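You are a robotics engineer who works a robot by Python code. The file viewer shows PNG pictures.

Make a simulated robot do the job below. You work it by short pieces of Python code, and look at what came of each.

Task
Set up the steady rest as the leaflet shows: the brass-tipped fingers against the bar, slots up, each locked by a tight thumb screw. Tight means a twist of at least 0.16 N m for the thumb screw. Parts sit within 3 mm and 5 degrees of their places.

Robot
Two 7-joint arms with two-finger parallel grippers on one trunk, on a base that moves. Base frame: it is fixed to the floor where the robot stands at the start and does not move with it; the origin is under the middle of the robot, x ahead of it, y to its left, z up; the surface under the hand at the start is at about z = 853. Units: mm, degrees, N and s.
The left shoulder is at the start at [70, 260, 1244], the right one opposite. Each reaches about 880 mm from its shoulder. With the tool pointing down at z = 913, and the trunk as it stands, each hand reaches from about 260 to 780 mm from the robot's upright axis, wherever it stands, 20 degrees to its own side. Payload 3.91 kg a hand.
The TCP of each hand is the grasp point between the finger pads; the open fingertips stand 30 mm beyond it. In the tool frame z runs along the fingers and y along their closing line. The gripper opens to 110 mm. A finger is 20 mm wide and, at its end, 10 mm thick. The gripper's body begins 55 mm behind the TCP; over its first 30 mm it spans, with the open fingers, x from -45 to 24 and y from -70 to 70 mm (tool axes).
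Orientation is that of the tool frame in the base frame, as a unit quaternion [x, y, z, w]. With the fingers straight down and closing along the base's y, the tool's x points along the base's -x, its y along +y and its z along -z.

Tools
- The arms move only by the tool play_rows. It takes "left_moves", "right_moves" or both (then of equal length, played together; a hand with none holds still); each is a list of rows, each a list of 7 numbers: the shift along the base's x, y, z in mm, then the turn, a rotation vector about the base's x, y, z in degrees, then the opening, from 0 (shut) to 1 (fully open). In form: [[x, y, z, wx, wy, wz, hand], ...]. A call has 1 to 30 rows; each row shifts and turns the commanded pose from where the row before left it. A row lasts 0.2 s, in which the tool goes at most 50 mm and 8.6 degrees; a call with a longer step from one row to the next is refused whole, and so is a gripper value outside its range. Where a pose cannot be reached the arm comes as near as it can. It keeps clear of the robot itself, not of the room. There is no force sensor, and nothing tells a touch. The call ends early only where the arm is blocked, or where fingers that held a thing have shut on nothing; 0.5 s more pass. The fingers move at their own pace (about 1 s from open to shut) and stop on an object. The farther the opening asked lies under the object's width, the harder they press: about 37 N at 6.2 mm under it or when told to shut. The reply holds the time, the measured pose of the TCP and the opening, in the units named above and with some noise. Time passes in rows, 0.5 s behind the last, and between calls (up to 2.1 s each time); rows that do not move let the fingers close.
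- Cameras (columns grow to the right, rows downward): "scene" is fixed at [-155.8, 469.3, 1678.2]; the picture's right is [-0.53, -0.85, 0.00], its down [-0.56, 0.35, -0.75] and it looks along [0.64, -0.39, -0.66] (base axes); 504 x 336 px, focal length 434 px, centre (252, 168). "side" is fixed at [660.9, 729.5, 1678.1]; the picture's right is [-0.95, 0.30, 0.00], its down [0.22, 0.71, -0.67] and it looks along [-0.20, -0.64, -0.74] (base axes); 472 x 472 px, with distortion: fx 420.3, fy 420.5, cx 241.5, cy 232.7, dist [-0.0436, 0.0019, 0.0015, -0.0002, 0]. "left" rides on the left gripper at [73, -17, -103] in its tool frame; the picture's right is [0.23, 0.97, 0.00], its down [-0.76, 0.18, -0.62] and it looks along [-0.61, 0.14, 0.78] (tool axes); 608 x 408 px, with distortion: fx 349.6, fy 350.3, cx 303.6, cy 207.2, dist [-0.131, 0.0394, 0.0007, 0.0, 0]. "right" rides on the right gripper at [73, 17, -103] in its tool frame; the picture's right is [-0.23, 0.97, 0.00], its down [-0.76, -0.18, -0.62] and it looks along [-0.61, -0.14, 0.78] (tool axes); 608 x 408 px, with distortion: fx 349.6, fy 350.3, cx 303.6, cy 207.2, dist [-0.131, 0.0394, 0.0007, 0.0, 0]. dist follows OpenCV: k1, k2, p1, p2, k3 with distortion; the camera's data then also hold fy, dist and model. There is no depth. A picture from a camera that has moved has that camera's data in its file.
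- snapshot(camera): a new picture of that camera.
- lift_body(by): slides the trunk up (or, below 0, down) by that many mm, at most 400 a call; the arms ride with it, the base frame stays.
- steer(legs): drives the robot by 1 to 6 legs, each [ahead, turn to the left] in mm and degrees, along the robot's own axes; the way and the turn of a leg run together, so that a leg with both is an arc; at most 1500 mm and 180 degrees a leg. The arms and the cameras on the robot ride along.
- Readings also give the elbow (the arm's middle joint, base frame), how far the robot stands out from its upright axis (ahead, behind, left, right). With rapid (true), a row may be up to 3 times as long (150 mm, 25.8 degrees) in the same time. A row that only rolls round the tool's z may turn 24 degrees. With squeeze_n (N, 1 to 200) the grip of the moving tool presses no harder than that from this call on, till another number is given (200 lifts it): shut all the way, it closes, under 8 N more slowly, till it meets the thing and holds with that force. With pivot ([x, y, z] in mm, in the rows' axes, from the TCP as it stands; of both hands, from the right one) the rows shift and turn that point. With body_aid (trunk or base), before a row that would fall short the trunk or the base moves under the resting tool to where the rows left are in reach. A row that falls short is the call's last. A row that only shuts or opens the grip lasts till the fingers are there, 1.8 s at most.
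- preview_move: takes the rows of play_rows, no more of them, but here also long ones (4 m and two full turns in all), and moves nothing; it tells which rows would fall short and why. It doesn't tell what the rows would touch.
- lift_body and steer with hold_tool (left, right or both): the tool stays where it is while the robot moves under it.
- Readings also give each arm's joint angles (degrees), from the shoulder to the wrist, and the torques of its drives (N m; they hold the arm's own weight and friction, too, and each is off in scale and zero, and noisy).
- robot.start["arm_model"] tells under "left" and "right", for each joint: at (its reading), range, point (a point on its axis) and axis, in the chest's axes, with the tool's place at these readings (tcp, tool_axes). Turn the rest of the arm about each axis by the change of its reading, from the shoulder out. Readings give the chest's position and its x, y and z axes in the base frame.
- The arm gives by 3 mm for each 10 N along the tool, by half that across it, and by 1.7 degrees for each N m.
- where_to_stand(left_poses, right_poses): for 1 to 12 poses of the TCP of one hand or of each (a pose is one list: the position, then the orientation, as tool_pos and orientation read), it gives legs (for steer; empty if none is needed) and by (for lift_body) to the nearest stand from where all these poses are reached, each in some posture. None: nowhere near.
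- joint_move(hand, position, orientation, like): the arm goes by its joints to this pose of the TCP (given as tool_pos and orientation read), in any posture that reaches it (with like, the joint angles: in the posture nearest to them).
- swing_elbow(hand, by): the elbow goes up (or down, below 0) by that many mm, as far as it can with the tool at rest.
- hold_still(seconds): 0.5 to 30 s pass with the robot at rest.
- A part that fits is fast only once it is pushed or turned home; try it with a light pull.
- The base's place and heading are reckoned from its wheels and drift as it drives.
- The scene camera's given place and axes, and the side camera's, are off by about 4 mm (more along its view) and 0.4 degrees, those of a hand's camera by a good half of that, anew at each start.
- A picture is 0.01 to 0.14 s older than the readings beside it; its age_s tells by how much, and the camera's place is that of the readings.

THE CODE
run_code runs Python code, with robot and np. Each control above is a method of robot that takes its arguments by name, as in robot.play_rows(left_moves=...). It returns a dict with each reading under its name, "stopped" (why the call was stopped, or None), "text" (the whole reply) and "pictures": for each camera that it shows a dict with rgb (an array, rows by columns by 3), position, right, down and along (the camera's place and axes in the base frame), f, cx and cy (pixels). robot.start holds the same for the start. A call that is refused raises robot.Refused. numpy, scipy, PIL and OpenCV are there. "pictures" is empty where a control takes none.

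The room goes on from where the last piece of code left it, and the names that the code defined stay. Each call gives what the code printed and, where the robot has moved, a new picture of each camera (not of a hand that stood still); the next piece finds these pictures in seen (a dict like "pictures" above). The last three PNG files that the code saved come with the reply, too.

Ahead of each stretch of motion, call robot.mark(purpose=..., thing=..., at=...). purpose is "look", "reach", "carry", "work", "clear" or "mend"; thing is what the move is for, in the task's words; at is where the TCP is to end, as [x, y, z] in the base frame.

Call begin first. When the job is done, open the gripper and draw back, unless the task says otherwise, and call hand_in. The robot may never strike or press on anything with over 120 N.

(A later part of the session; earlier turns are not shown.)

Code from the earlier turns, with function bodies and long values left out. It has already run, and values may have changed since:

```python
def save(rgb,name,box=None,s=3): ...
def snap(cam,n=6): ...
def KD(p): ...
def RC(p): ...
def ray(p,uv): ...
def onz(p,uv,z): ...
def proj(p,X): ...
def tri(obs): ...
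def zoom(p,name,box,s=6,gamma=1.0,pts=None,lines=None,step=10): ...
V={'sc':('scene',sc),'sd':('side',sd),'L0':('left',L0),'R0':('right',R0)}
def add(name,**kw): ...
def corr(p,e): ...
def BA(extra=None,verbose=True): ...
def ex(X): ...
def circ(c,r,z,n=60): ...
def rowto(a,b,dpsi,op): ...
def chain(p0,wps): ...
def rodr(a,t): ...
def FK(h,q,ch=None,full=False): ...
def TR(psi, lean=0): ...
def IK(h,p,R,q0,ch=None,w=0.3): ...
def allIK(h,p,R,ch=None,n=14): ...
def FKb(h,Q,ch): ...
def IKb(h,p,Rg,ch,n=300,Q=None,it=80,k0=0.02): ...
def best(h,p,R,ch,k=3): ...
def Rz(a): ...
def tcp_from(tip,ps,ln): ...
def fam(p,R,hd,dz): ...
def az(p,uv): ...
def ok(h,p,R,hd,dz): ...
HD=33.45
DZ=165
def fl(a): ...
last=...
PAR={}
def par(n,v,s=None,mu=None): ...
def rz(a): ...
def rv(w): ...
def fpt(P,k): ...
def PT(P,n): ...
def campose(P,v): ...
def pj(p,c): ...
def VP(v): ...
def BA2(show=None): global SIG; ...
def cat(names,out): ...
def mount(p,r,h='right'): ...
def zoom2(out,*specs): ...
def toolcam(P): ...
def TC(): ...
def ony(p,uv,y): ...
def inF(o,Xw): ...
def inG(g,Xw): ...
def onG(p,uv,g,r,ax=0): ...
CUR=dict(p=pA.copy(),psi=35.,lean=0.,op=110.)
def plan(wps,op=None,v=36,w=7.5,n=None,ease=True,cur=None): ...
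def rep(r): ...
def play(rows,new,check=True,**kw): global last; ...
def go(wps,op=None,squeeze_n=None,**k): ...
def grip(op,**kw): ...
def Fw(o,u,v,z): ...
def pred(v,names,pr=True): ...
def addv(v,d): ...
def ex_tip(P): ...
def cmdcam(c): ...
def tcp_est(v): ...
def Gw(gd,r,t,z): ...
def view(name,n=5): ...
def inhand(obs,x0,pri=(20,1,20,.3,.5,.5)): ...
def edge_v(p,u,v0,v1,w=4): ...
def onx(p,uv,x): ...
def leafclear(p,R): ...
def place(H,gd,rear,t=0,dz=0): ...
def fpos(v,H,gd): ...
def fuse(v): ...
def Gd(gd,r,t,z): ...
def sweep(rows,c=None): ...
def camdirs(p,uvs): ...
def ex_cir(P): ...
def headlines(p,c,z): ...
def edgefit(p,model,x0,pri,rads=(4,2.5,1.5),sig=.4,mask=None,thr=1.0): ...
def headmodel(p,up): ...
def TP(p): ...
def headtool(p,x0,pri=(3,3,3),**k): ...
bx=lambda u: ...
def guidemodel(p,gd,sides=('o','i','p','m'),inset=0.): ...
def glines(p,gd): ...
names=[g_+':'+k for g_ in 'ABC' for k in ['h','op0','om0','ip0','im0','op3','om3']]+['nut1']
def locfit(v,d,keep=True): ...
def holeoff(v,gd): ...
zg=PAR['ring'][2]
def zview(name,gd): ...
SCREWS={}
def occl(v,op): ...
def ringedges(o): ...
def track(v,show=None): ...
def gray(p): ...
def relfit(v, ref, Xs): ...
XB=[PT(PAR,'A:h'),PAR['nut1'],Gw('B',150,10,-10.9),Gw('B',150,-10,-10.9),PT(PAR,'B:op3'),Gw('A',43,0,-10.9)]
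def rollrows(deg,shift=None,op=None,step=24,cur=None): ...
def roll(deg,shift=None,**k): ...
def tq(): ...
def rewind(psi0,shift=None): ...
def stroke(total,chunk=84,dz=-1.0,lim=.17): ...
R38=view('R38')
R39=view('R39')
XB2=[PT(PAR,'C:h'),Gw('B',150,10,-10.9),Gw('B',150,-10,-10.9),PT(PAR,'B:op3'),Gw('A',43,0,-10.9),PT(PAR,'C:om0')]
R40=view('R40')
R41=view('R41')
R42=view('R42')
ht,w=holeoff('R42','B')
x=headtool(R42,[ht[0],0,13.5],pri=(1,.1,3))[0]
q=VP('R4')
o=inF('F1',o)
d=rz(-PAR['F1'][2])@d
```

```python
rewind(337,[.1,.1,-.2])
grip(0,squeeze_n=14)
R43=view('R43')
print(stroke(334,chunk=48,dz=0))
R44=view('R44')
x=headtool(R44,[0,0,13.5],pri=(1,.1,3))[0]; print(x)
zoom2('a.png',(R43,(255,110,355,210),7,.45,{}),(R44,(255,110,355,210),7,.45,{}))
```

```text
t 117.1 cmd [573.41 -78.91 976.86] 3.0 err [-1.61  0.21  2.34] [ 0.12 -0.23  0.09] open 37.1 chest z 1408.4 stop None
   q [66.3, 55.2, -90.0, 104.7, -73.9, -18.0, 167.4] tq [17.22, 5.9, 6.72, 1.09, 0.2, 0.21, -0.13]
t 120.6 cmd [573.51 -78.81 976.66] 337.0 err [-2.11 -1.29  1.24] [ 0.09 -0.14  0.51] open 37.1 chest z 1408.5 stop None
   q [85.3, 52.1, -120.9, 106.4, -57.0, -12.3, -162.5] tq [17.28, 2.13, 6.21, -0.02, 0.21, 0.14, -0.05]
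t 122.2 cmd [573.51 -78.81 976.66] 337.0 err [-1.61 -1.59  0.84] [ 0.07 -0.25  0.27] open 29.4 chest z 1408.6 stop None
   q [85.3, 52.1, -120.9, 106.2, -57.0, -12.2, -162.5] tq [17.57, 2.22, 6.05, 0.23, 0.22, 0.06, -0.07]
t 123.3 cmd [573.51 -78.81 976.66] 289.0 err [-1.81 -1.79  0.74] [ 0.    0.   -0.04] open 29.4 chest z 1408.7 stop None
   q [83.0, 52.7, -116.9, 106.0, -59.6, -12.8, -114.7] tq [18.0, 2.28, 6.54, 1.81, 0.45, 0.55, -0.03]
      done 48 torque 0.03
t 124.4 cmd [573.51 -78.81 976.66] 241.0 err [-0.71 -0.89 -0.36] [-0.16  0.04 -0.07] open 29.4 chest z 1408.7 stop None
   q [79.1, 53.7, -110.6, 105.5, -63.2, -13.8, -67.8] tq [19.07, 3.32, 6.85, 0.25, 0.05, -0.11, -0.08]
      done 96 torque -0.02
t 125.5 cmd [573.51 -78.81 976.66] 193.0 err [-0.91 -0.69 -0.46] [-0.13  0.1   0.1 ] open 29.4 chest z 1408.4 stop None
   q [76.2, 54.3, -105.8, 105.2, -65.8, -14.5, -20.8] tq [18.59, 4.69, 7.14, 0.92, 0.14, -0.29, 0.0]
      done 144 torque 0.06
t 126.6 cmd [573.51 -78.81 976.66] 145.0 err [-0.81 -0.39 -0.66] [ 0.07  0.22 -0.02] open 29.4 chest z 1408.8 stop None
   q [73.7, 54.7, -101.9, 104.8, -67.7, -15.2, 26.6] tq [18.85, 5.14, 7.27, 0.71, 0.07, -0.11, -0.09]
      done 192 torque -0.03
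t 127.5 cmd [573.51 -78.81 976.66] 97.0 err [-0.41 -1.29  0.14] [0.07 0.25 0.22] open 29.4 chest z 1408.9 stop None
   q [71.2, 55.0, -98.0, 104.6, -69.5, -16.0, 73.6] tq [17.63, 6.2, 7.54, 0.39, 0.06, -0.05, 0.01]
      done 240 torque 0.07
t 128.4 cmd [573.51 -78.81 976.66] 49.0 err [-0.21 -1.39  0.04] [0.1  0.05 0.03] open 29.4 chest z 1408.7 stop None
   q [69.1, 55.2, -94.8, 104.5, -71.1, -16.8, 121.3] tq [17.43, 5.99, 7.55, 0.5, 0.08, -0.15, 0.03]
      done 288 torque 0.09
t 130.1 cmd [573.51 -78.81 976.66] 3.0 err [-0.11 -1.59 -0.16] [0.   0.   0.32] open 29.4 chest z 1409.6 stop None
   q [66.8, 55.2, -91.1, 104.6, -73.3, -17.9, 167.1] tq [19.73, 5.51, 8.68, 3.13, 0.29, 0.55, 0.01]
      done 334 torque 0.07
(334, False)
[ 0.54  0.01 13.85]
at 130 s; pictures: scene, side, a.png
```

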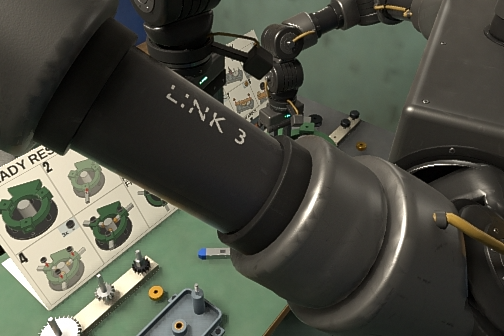

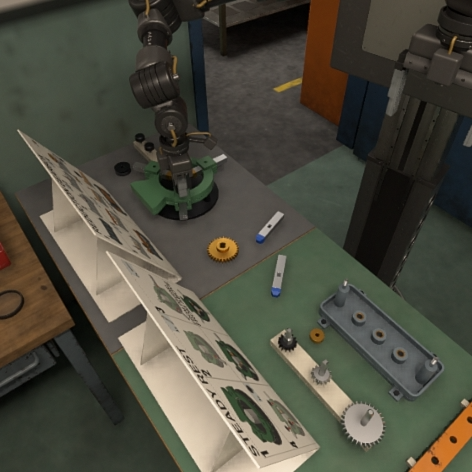

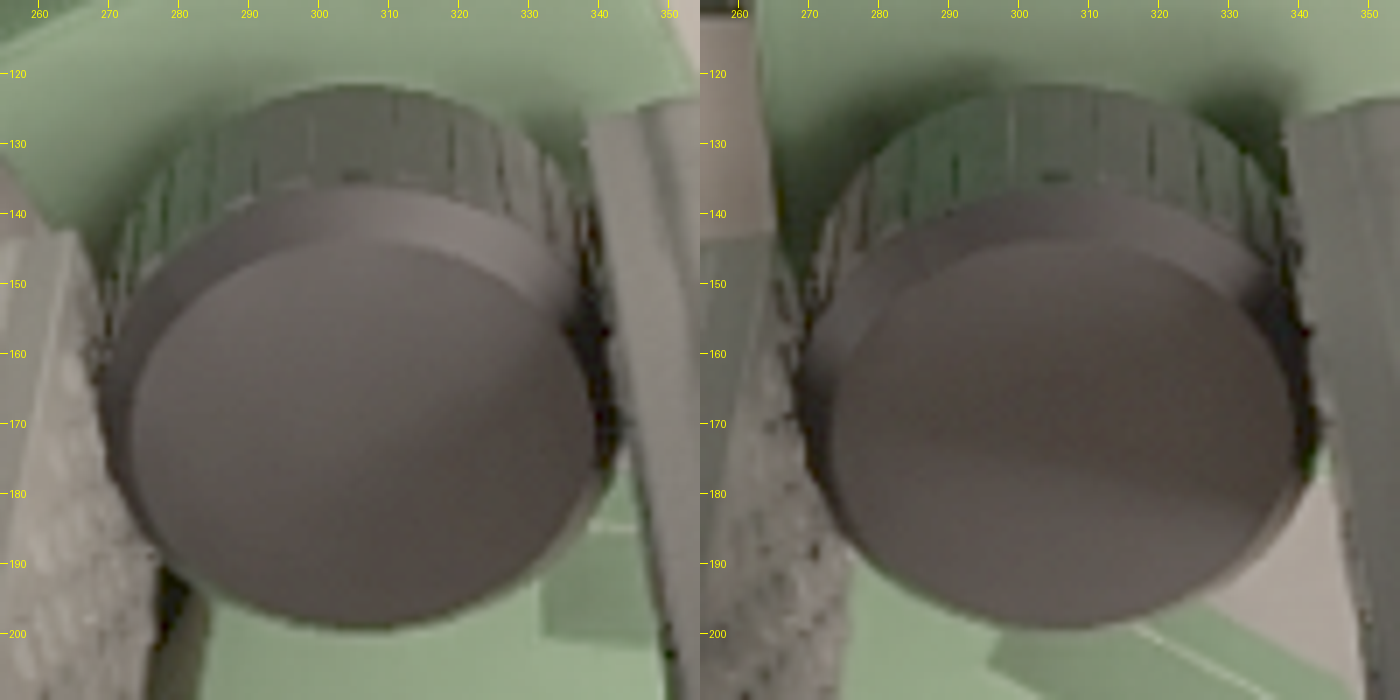

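```python
def height(v,ref,Xs,gd,z0=13.5):
    a=relfit(v,ref,Xs); ht,w=holeoff(v,gd); x=headtool(V[v][1],[ht[0],ht[1],z0],pri=(1,1,3))[0]; print(v,a,x,'HEAD TOP',round(ht[2]-x[2],2)); return ht[2]-x[2]
height('R44','R42',XB2,'B')
rewind(337,[.2,.3,-1.0])
grip(0,squeeze_n=14)
R45=view('R45')
print(stroke(334,chunk=84,dz=-.7))
R46=view('R46')
if CUR['psi']<30: height('R46','R44',XB2,'B')
zoom2('a.png',(R45,(255,110,355,210),7,.45,{}),(R46,(255,110,355,210),7,.45,{}))
```

```text
hole in tool [ 0.59 -0.1  40.41] world shift [-0.59 -0.14 -0.  ] tcp-cmd [ 0.28 -0.28 -1.09] axis [0.04 0.03]
R44 (6, 0.22) [ 0.52  0.01 13.86] HEAD TOP 26.55
t 132.1 cmd [573.51 -78.81 976.66] 3.0 err [ 0.29 -0.79  1.54] [ 0.12 -0.11  0.32] open 38.3 chest z 1408.9 stop None
   q [66.9, 55.2, -91.0, 104.4, -73.3, -17.7, 166.8] tq [15.86, 5.68, 6.35, 1.41, 0.29, 0.08, -0.1]
t 135.5 cmd [573.71 -78.51 975.66] 337.0 err [-0.11 -0.39  0.84] [ 0.07 -0.25  0.4 ] open 38.3 chest z 1408.7 stop None
   q [85.4, 51.9, -121.0, 106.3, -57.0, -12.2, -162.3] tq [17.92, 1.87, 6.08, 1.03, 0.09, 0.26, -0.13]
t 137.1 cmd [573.71 -78.51 975.66] 337.0 err [-0.11 -0.79  0.64] [-0.14 -0.09  0.16] open 29.5 chest z 1408.7 stop None
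   q [85.3, 51.9, -121.0, 106.2, -57.1, -12.1, -162.2] tq [17.5, 2.13, 6.02, 0.67, 0.29, 0.0, -0.07]
t 138.6 cmd [573.71 -78.51 974.96] 253.0 err [ 0.39 -0.49  1.04] [-0.07  0.09  0.42] open 29.5 chest z 1409.1 stop None
   q [80.4, 53.3, -112.8, 105.4, -61.9, -13.4, -79.9] tq [16.78, 3.58, 5.7, 1.18, 0.14, 0.14, 0.1]
      done 84 torque 0.16
t 140.6 cmd [573.71 -78.51 974.96] 169.0 err [-1.11 -1.29  0.54] [0.   0.   0.45] open 29.3 chest z 1408.6 stop None
   q [74.7, 54.5, -103.7, 105.0, -66.7, -15.1, 2.4] tq [17.37, 3.73, 6.98, 0.29, 0.35, 0.0, 0.01]
      done 168 torque 0.07
t 142.0 cmd [573.71 -78.51 974.96] 85.0 err [-0.51 -1.19  0.04] [0.01 0.16 0.22] open 29.3 chest z 1408.9 stop None
   q [70.8, 54.9, -97.5, 104.4, -69.8, -16.2, 85.4] tq [16.97, 5.34, 6.94, 1.03, 0.37, -0.04, -0.03]
      done 252 torque 0.03
t 143.4 cmd [573.71 -78.51 974.96] 3.0 err [ 0.69 -1.29 -0.26] [-0.11 -0.23  0.32] open 29.5 chest z 1410.4 stop None
   q [65.8, 54.9, -89.7, 103.8, -74.0, -18.2, 166.3] tq [15.68, 5.24, 6.87, 2.25, 0.72, 0.48, 0.09]
      done 334 torque 0.15
(334, False)
hole in tool [ 1.23 -0.36 39.14] world shift [-1.2  -0.43 -0.01] tcp-cmd [ 0.49 -0.08 -0.66] axis [ 0.35 -0.27]
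R46 (6, 1.17) [ 1.15  0.04 13.59] HEAD TOP 25.55
at 143 s; pictures: scene, side, a.png
```

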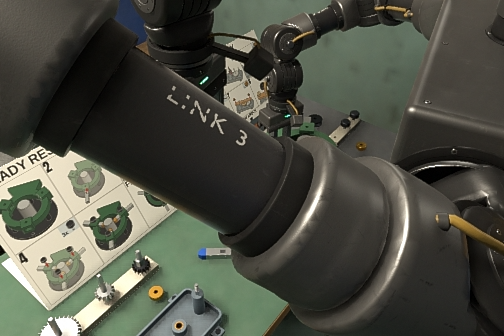

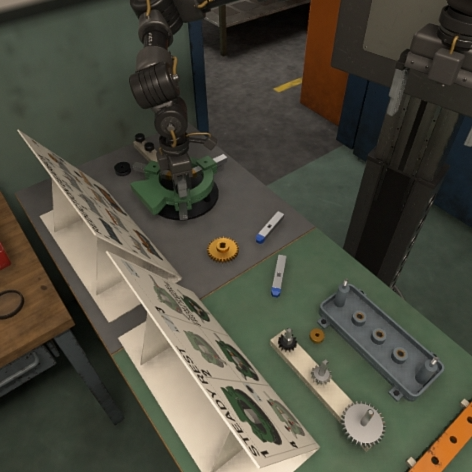

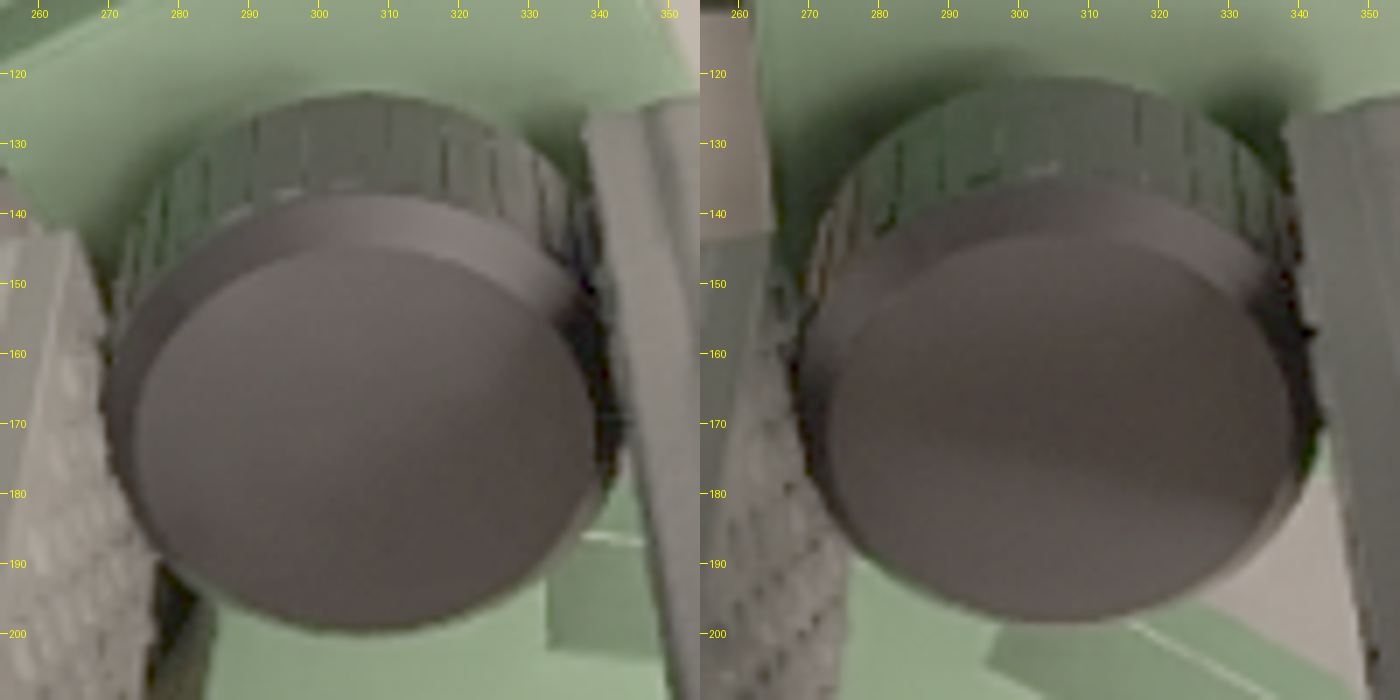

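```python
rewind(337,[-.1,0,-.5])
R47=view('R47'); height('R47','R40',XB,'B')
grip(0,squeeze_n=14)
R48=view('R48')
print(stroke(334,chunk=48,dz=-.6))
R49=view('R49')
if CUR['psi']<30: height('R49','R44',XB2,'B')
zoom2('a.png',(R48,(255,110,355,210),7,.45,{}),(R49,(255,110,355,210),7,.45,{}))
```

```text
t 144.2 cmd [573.71 -78.51 974.96] 3.0 err [ 0.49 -1.49 -0.96] [-0.01  0.23  0.44] open 40.5 chest z 1410.4 stop None
   q [65.6, 55.0, -89.6, 103.6, -73.7, -17.7, 165.9] tq [16.52, 5.39, 6.94, 0.82, 0.18, 0.23, -0.02]
t 147.7 cmd [573.61 -78.51 974.46] 337.0 err [-0.21 -0.49  0.74] [0.14 0.09 0.63] open 36.4 chest z 1410.0 stop None
   q [85.2, 51.8, -121.2, 106.0, -56.7, -11.9, -162.8] tq [17.47, 2.42, 5.87, 0.61, 0.11, 0.24, 0.01]
hole in tool [-0.47 -0.2  39.27] world shift [ 0.36 -0.37 -0.  ] tcp-cmd [-0.73 -0.34 -0.03] axis [-0.01  0.01]
R47 (6, 0.16) [-0.17 -0.12 13.13] HEAD TOP 26.14
t 149.3 cmd [573.61 -78.51 974.46] 337.0 err [ 0.19 -0.69  0.64] [ 0.11 -0.02  0.16] open 29.3 chest z 1410.0 stop None
   q [85.2, 51.8, -121.1, 105.8, -56.7, -11.8, -162.7] tq [17.72, 2.4, 6.15, 0.14, 0.3, 0.07, -0.08]
t 150.4 cmd [573.61 -78.51 973.86] 289.0 err [0.09 0.91 0.74] [0.23 0.12 0.63] open 29.4 chest z 1410.5 stop None
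   q [82.2, 52.7, -116.3, 105.5, -59.5, -12.7, -115.7] tq [16.47, 2.81, 5.48, 0.91, -0.09, 0.29, 0.05]
      done 48 torque 0.11
t 151.8 cmd [573.61 -78.51 973.86] 241.0 err [0.19 0.51 0.64] [0.04 0.16 0.18] open 29.2 chest z 1409.8 stop None
   q [79.3, 53.5, -111.2, 105.1, -62.4, -13.5, -68.4] tq [16.3, 4.45, 5.11, 0.56, -0.43, 0.23, 0.02]
      done 96 torque 0.08
t 152.7 cmd [573.61 -78.51 973.86] 193.0 err [-0.81 -1.69  0.14] [-0.09 -0.24  0.55] open 29.3 chest z 1410.2 stop None
   q [76.7, 54.1, -107.3, 105.2, -64.5, -14.8, -21.3] tq [15.15, 4.3, 5.57, 0.89, 0.02, -0.06, 0.16]
      done 144 torque 0.22
(144, True)
at 153 s; pictures: scene, right, side, a.png
```

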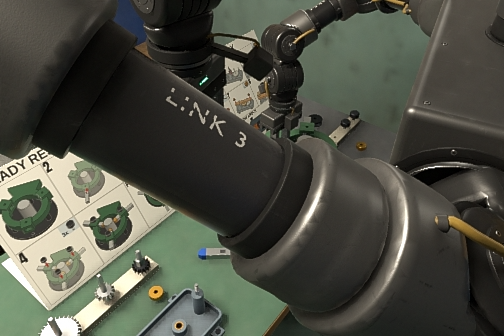

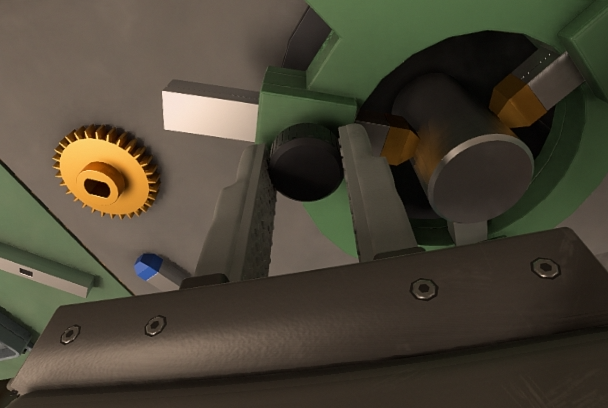

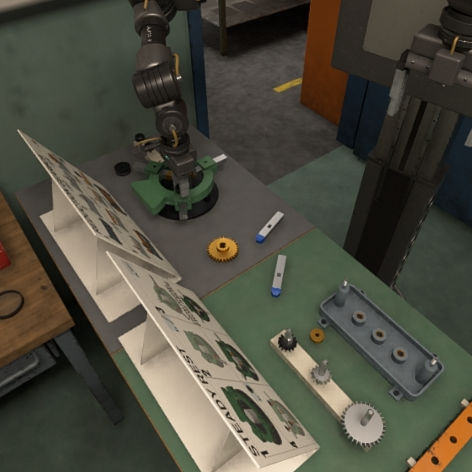

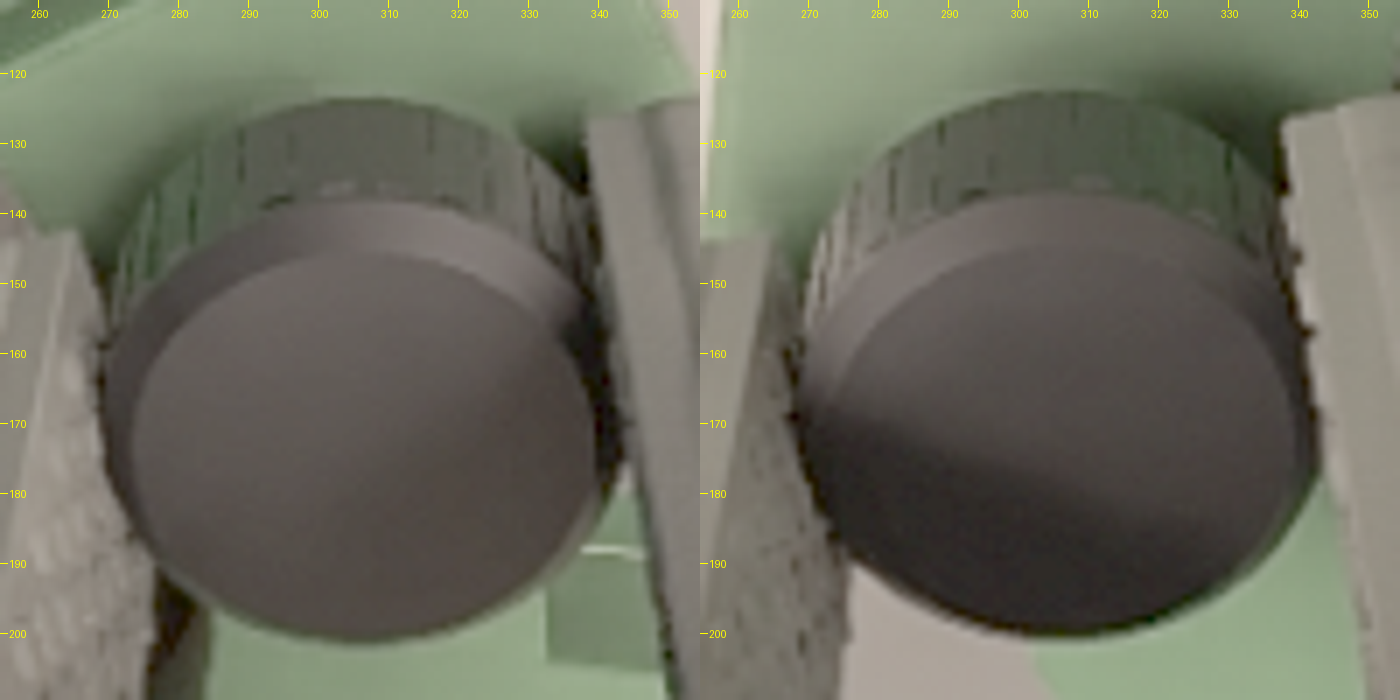

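```python
def hold(n=3):
    global last
    out=[]
    for i in range(n):
        last=robot.hold_still(seconds=.5); out.append((round(tq(),2),last['right_joint angles'][6],last['right_opening']))
    print('hold',out)
rows,new=rollrows(-30,step=10)
play(rows,new,squeeze_n=27); print('torque',tq())
hold(3)
R50=view('R50')
zoom2('a.png',(R49,(255,110,355,210),7,.45,{}),(R50,(255,110,355,210),7,.45,{}))
```

```text
t 153.7 cmd [573.61 -78.51 973.86] 163.0 err [-0.31 -1.49 -0.06] [-0.02 -0.11  0.67] open 29.3 chest z 1410.1 stop None
   q [74.3, 54.5, -103.5, 104.8, -66.6, -15.4, 8.0] tq [16.46, 3.89, 6.87, 1.29, 0.19, 0.0, 0.27]
torque 0.3282926829268293
hold [(np.float64(0.3), 8.0, 29.1), (np.float64(0.19), 8.0, 29.1), (np.float64(0.25), 8.0, 29.1)]
at 155 s; pictures: scene, right, side, a.png
```

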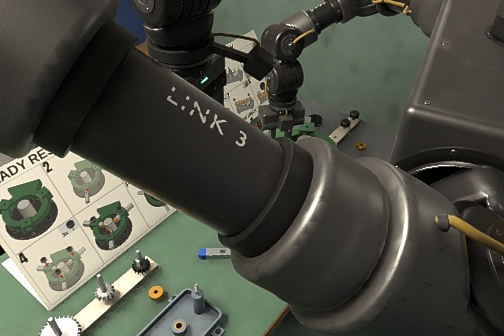

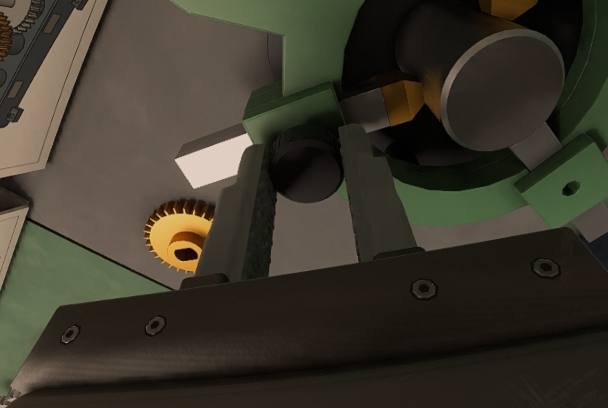

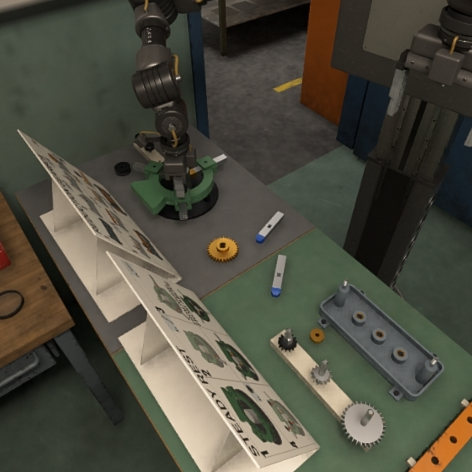

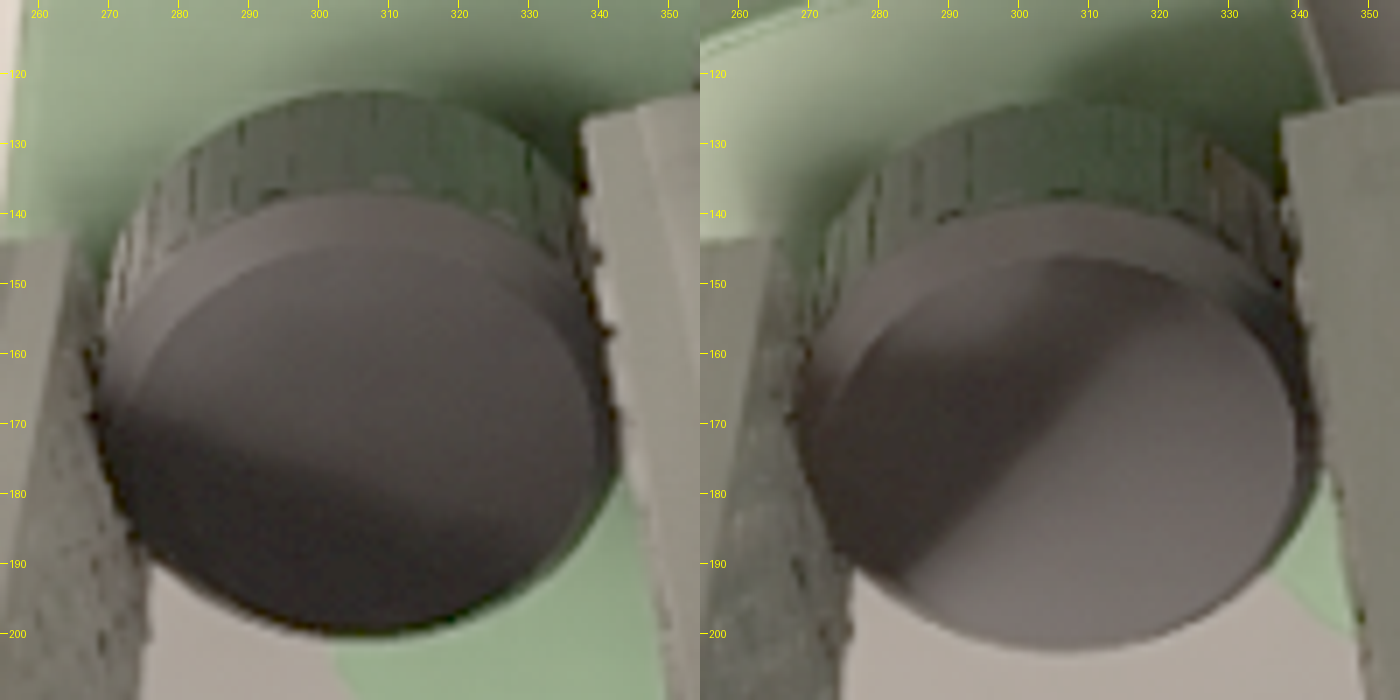

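```python
rows,new=rollrows(-24,step=8)
play(rows,new,squeeze_n=37); print('torque',tq())
hold(1)
R51=view('R51')
```

```text
t 156.2 cmd [573.61 -78.51 973.86] 139.0 err [-0.11  0.11  0.34] [-0.15 -0.07  0.87] open 29.2 chest z 1410.5 stop None
   q [73.6, 54.4, -102.3, 104.6, -67.3, -15.6, 31.7] tq [16.57, 5.29, 6.94, 0.55, 0.44, -0.02, 0.36]
torque 0.41829268292682925
hold [(np.float64(0.34), 31.7, 28.6)]
at 157 s; pictures: scene, right, side
```

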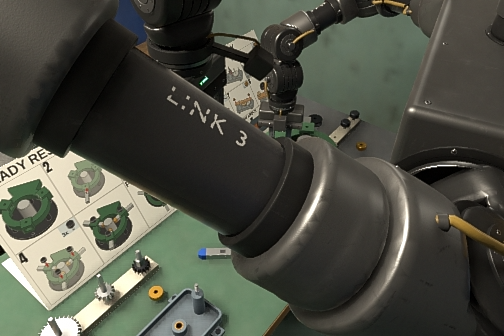

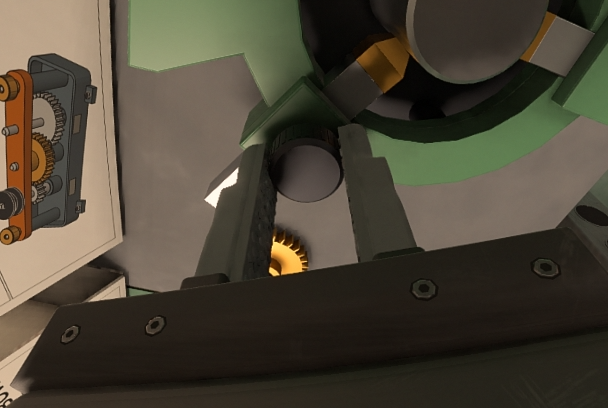

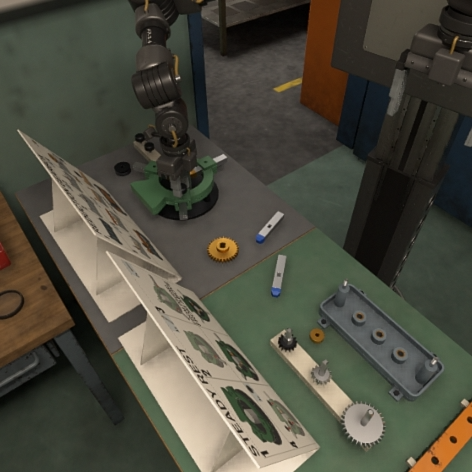

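```python
SCREWS['B']=26
robot.mark(purpose='clear',thing='first thumb screw',at=fl(CUR['p']+[0,0,27]))
grip(40,squeeze_n=200)
R52=view('R52'); print(headtool(R52,[0,0,13])[0],tcp_est('R52')[0][2]-zg)
s=PAR['S2']+[-.3,.2]; robot.mark(purpose='reach',thing='second thumb screw',at=fl([s[0],s[1],916]))
ra,na=plan([list(CUR['p']+[0,0,28])+[CUR['psi']+8,0]],n=2)
rb,nb=plan([[590,-180,1002,185],[616,-330,985,225],[s[0],s[1],942,238]],cur=na,w=8)
play(ra+rb,nb)
R53=view('R53'); x,tg,e=headtool(R53,[0,0,41]); print(x,e,len(tg))
zoom(R53,'a.png',(240,80,380,200),6,.5,pts=tg)
```

```text
t 157.6 cmd [573.61 -78.51 973.86] 139.0 err [ 0.59  0.31 -0.16] [-0.15 -0.07  0.4 ] open 40.2 chest z 1410.5 stop None
   q [73.5, 54.3, -102.2, 104.4, -67.4, -15.5, 32.1] tq [16.37, 3.87, 6.46, 1.08, 0.11, 0.15, -0.07]
[ 1.01  1.19 11.57] 38.56751964799423
t 161.1 cmd [ 623.09 -366.14  942.  ] 238.0 err [-0.79  0.54 -1.5 ] [-0.2  -0.11  0.31] open 40.2 chest z 1409.6 stop None
   q [71.5, 81.0, -115.4, 85.1, -46.4, 0.4, -109.9] tq [9.1, 7.9, 5.17, -0.42, 0.23, 0.07, -0.07]
[ 0.53 -0.07 39.49] 0.16647411886539243 60
at 161 s; pictures: scene, right, side, a.png
```

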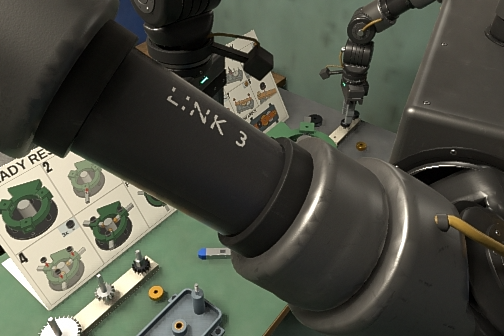

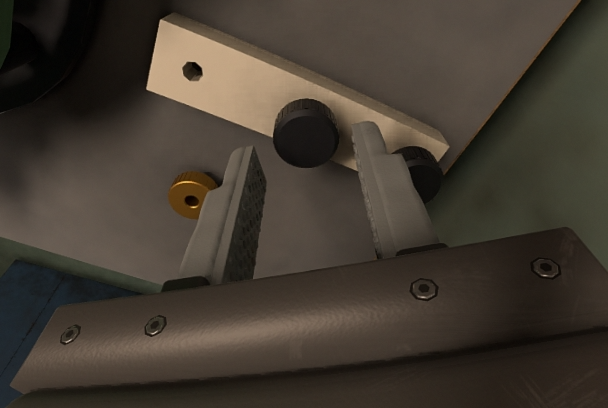

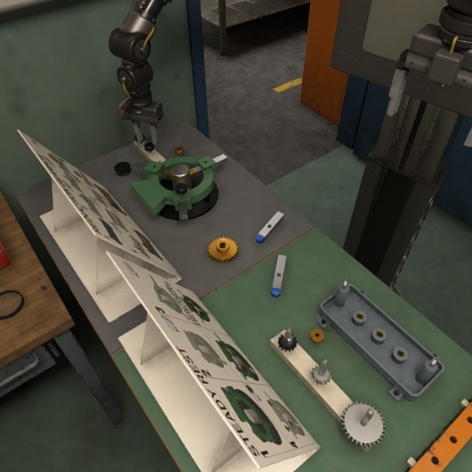

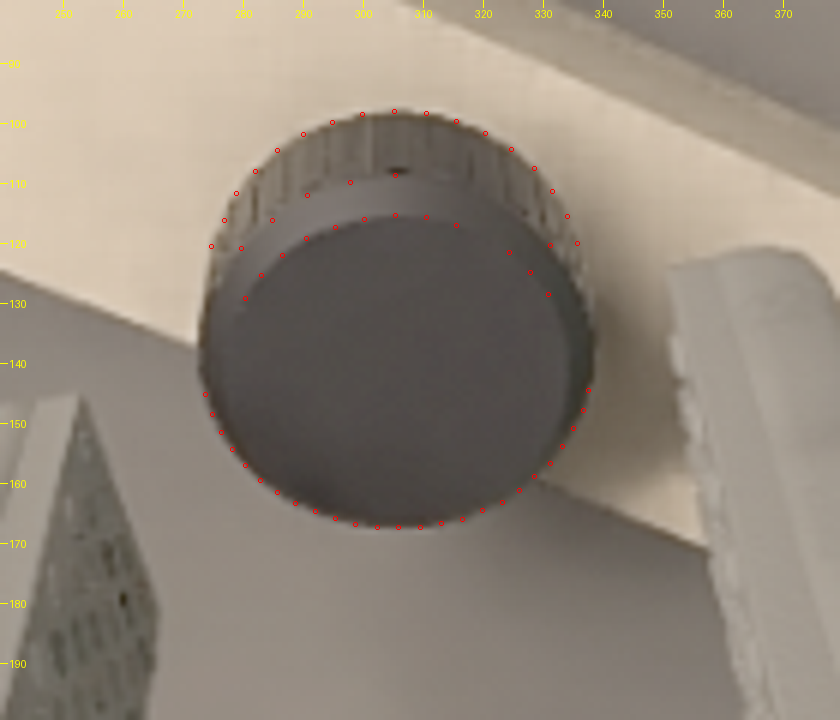

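```python
g=CUR['p']+TR(CUR['psi'])@np.array([.2,-.05,0]); g[2]=916.3
go([list(g)+[238]],v=15)
grip(0)
R54=view('R54'); x,tg,e=headtool(R54,[0,0,15],pri=(3,.1,2)); print(x,e)
hA=PT(PAR,'A:h'); robot.mark(purpose='carry',thing='second thumb screw',at=fl(hA+[0,0,46]))
ra,na=plan([list(g+[0,0,22])+[238]],n=2)
q,m=fam(hA+[0,0,45],TR(320),HD,DZ); print(q,m)
rb,nb=plan([list(g+[-18,25,70])+[255],[530,-250,1006,297],list(hA+[0,0,61])+[322]],cur=na,w=8)
print([ (round(float(np.linalg.norm((p-PAR['ring'][:3])[:2]))),round(p[2]-58)) for p,R in sweep(ra+rb)])
play(ra+rb,nb)
R55=view('R55'); x,tg,e=headtool(R55,[0,0,15],pri=(3,.1,2)); print(x,e)
uv=pred('R55',names)
zoom(R55,'a.png',(240,30,400,200),8,.55,pts=uv)
```

```text
t 162.2 cmd [ 623.16 -365.94  916.3 ] 238.0 err [-0.66 -0.96  0.8 ] [-0.2  -0.11  0.15] open 40.2 chest z 1409.6 stop None
   q [67.8, 78.4, -116.3, 82.1, -41.9, 1.3, -109.3] tq [9.5, 9.11, 5.24, -1.34, 0.26, 0.21, -0.1]
t 163.0 cmd [ 623.16 -365.94  916.3 ] 238.0 err [-0.46 -1.16  0.7 ] [-0.2  -0.11  0.15] open 28.4 chest z 1409.6 stop None
   q [67.7, 78.4, -116.3, 82.0, -41.8, 1.3, -109.3] tq [9.54, 9.33, 4.58, -0.6, 0.15, 0.15, -0.1]
[ 0.21  0.07 16.06] 0.2318082465940207
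[  64.2    72.85 -100.04  125.66  -64.67  -25.74 -148.93] 18.340484572136234
[(215, 869), (215, 880), (209, 894), (197, 918), (182, 930), (165, 936), (148, 941), (129, 945), (112, 947), (98, 948), (87, 947), (80, 945), (80, 941), (82, 938)]
t 166.2 cmd [ 483.99 -189.4   996.16] 322.0 err [-0.19  0.5   0.44] [-0.15 -0.07  0.3 ] open 28.4 chest z 1410.4 stop None
   q [76.8, 72.5, -112.7, 128.1, -63.4, -24.2, -148.2] tq [10.75, 4.77, 5.28, 2.16, 0.26, 0.11, -0.13]
[ 0.4   0.08 15.74] 0.3185439655710661
{'A:h': (305.4, 122.6), 'A:op0': (252.6, 144.5), 'A:om0': (273.0, 70.3), 'A:ip0': (325.4, 165.1), 'A:im0': (354.5, 96.7), 'A:op3': (259.9, 116.3), 'A:om3': (278.1, 50.6), 'B:h': (586.7, 74.8), 'B:ip0': (537.9, 65.7), 'B:im0': (563.7, 125.7), 'B:om3': (594.8, 57.5), 'C:h': (439.1, 263.7), 'C:op0': (465.1, 279.6), 'C:om0': (410.4, 287.7), 'C:ip0': (470.6, 240.9), 'C:im0': (409.9, 250.3), 'C:op3': (450.4, 245.4), 'C:om3': (400.8, 253.0), 'nut1': (234.2, 253.7)}
at 166 s; pictures: scene, right, side, a.png
```

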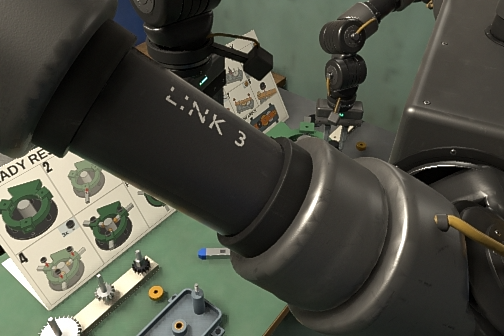

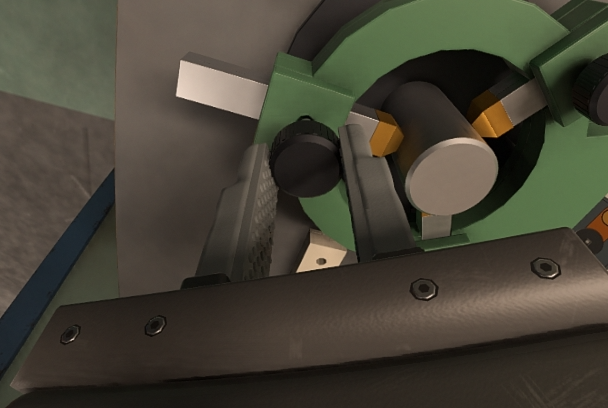

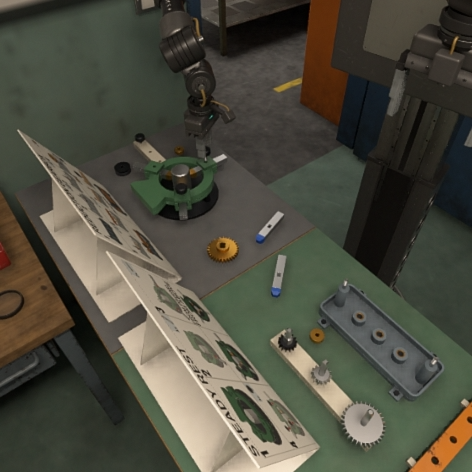

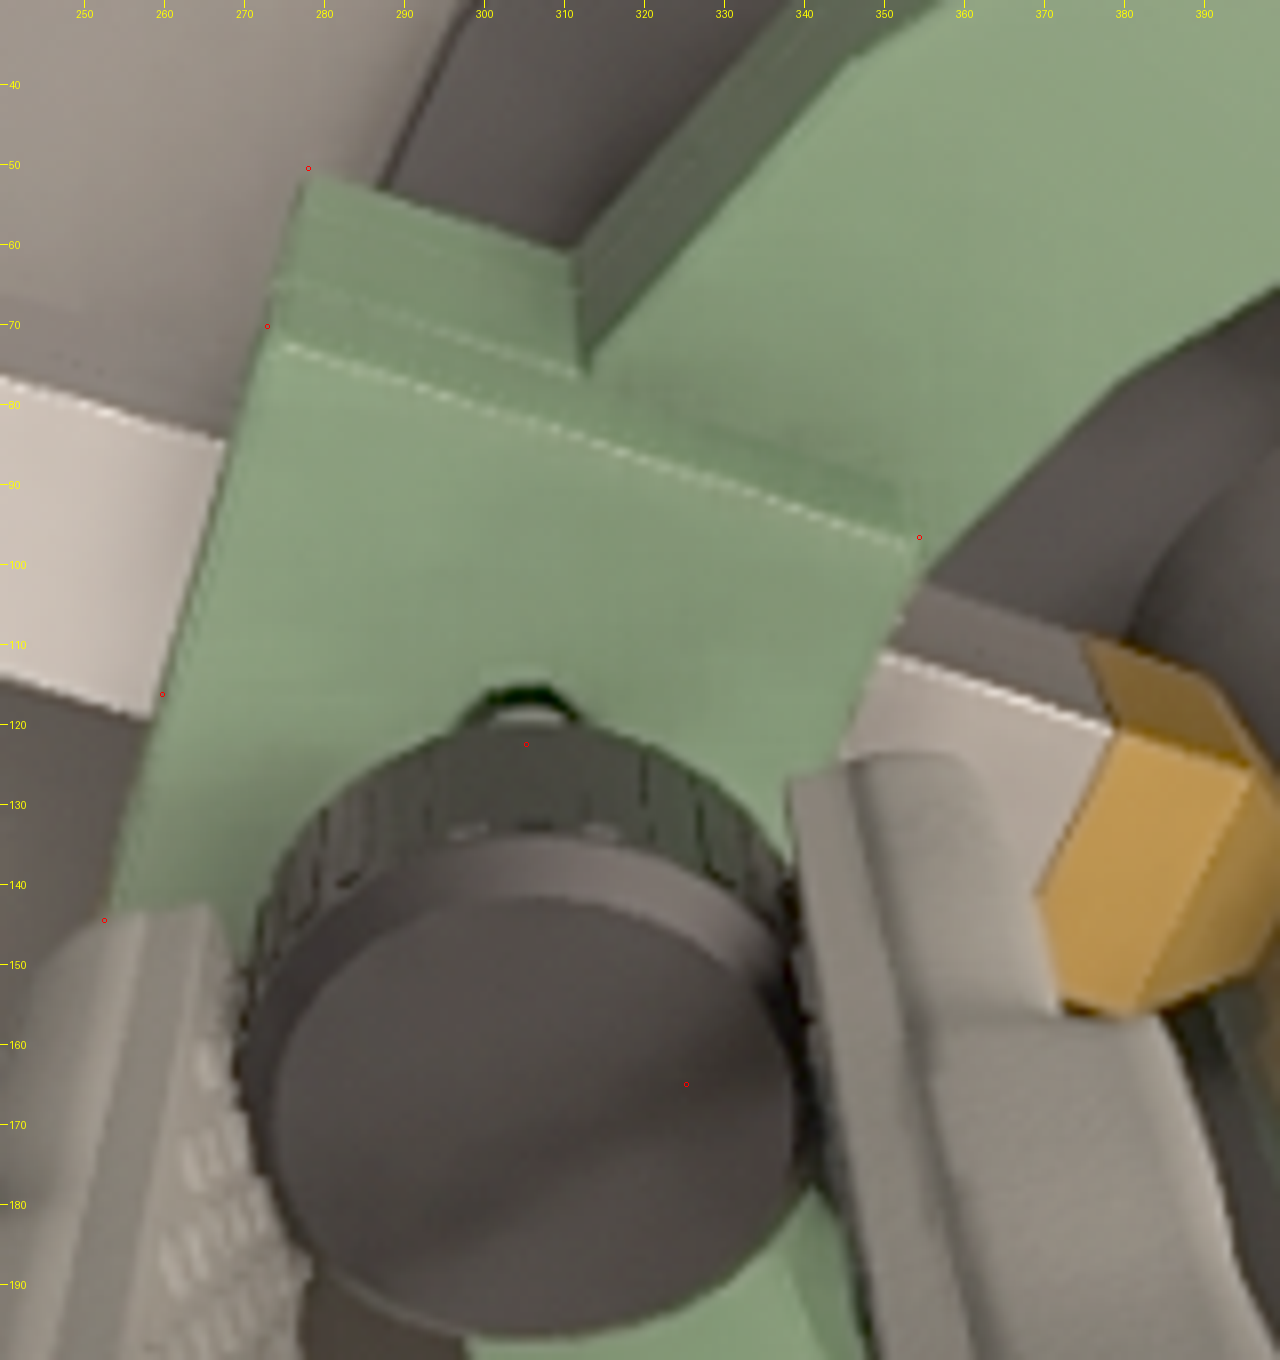

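```python
uv=pred('R55',names+['hold1','hold2','B:ip1','B:im1','C:ip1'],False)
print(pred('R55',['hold1','hold2','B:ip1','B:im1','C:ip1']))
zoom2('a.png',(R55,(515,40,585,135),8,.55,dict(pts=uv)),(R55,(295,215,365,270),8,.55,dict(pts=uv)),(R55,(440,220,480,255),8,.55,dict(pts=uv)))
```

```text
{'hold1': (309.9, 241.7), 'hold2': (347.0, 250.3), 'B:ip1': (527.8, 59.8), 'B:im1': (553.9, 118.1), 'C:ip1': (465.7, 231.2)}
[[309.85 241.66]
 [347.03 250.33]
 [527.79  59.84]
 [553.86 118.08]
 [465.72 231.23]]
at 166 s; pictures: a.png
```

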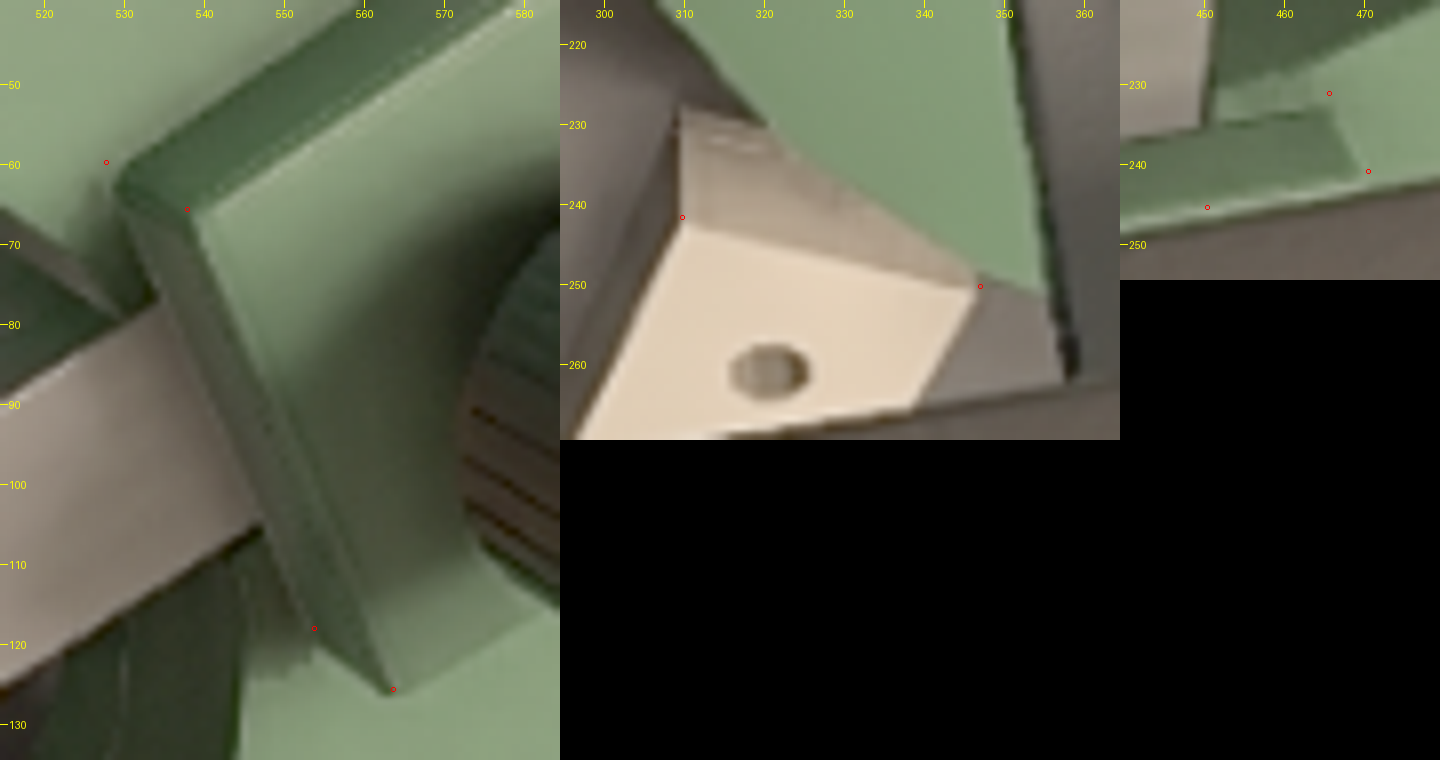

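```python
locfit('R55',{'A:om0':(273,71),'A:om3':(277.8,50.6),'A:im0':(354.6,97.4),'B:ip0':(538,66.2),'B:im0':(563.6,127),'hold1':(309.6,242.3),'hold2':(346.9,250.7),'C:ip0':(470,241.9)})
ht,w=holeoff('R55','A')
off=np.array([.28,.07,0]); w=w-TR(322)@off; print(w)
robot.mark(purpose='work',thing='second thumb screw',at=fl(hA+[0,0,41]))
c0=CUR['p']+.8*w; c0[2]=CUR['p'][2]-ht[2]
go([list(c0+[0,0,55.3])+[336]],n=3,ease=False)
XA=[Gw('A',150,10,-10.9),Gw('A',150,-10,-10.9),PT(PAR,'A:om3'),Gw('B',43,0,-10.9),np.r_[PAR['S1'],873.8],Gw('A',34,0,-10.9),PT(PAR,'B:im0')]
R56=view('R56'); print(relfit('R56','R55',XA)); ht,w=holeoff('R56','A'); print(headtool(R56,[0,0,16],pri=(3,.1,.3))[0])
zoom(R56,'a.png',(240,30,400,200),6,.55,pts=pred('R56',names,False))
```

```text
loc [-0.08  0.13 -0.36 -0.    0.01  0.07] max res 0.45990831936011745
hole in tool [-0.45 -0.47 61.6 ] world shift [ 0.07 -0.65  0.  ] tcp-cmd [0.   0.97 0.6 ] axis [-0.07 -0.3 ]
[ 0.25 -0.87  0.  ]
t 167.2 cmd [ 484.19 -190.1   989.86] 336.0 err [-0.49  0.1  -0.26] [-0.2   0.16  0.57] open 28.4 chest z 1410.4 stop None
   q [75.4, 72.4, -112.4, 127.2, -62.2, -24.6, -163.6] tq [10.72, 5.09, 5.73, 2.45, 0.17, 0.03, -0.06]
(6, 3.26)
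hole in tool [ 0.47  0.15 55.13] world shift [-0.37  0.32 -0.  ] tcp-cmd [0.33 0.63 0.43] axis [-0.17 -0.27]
[ 0.3   0.11 15.92]
at 167 s; pictures: scene, right, side, a.png
```

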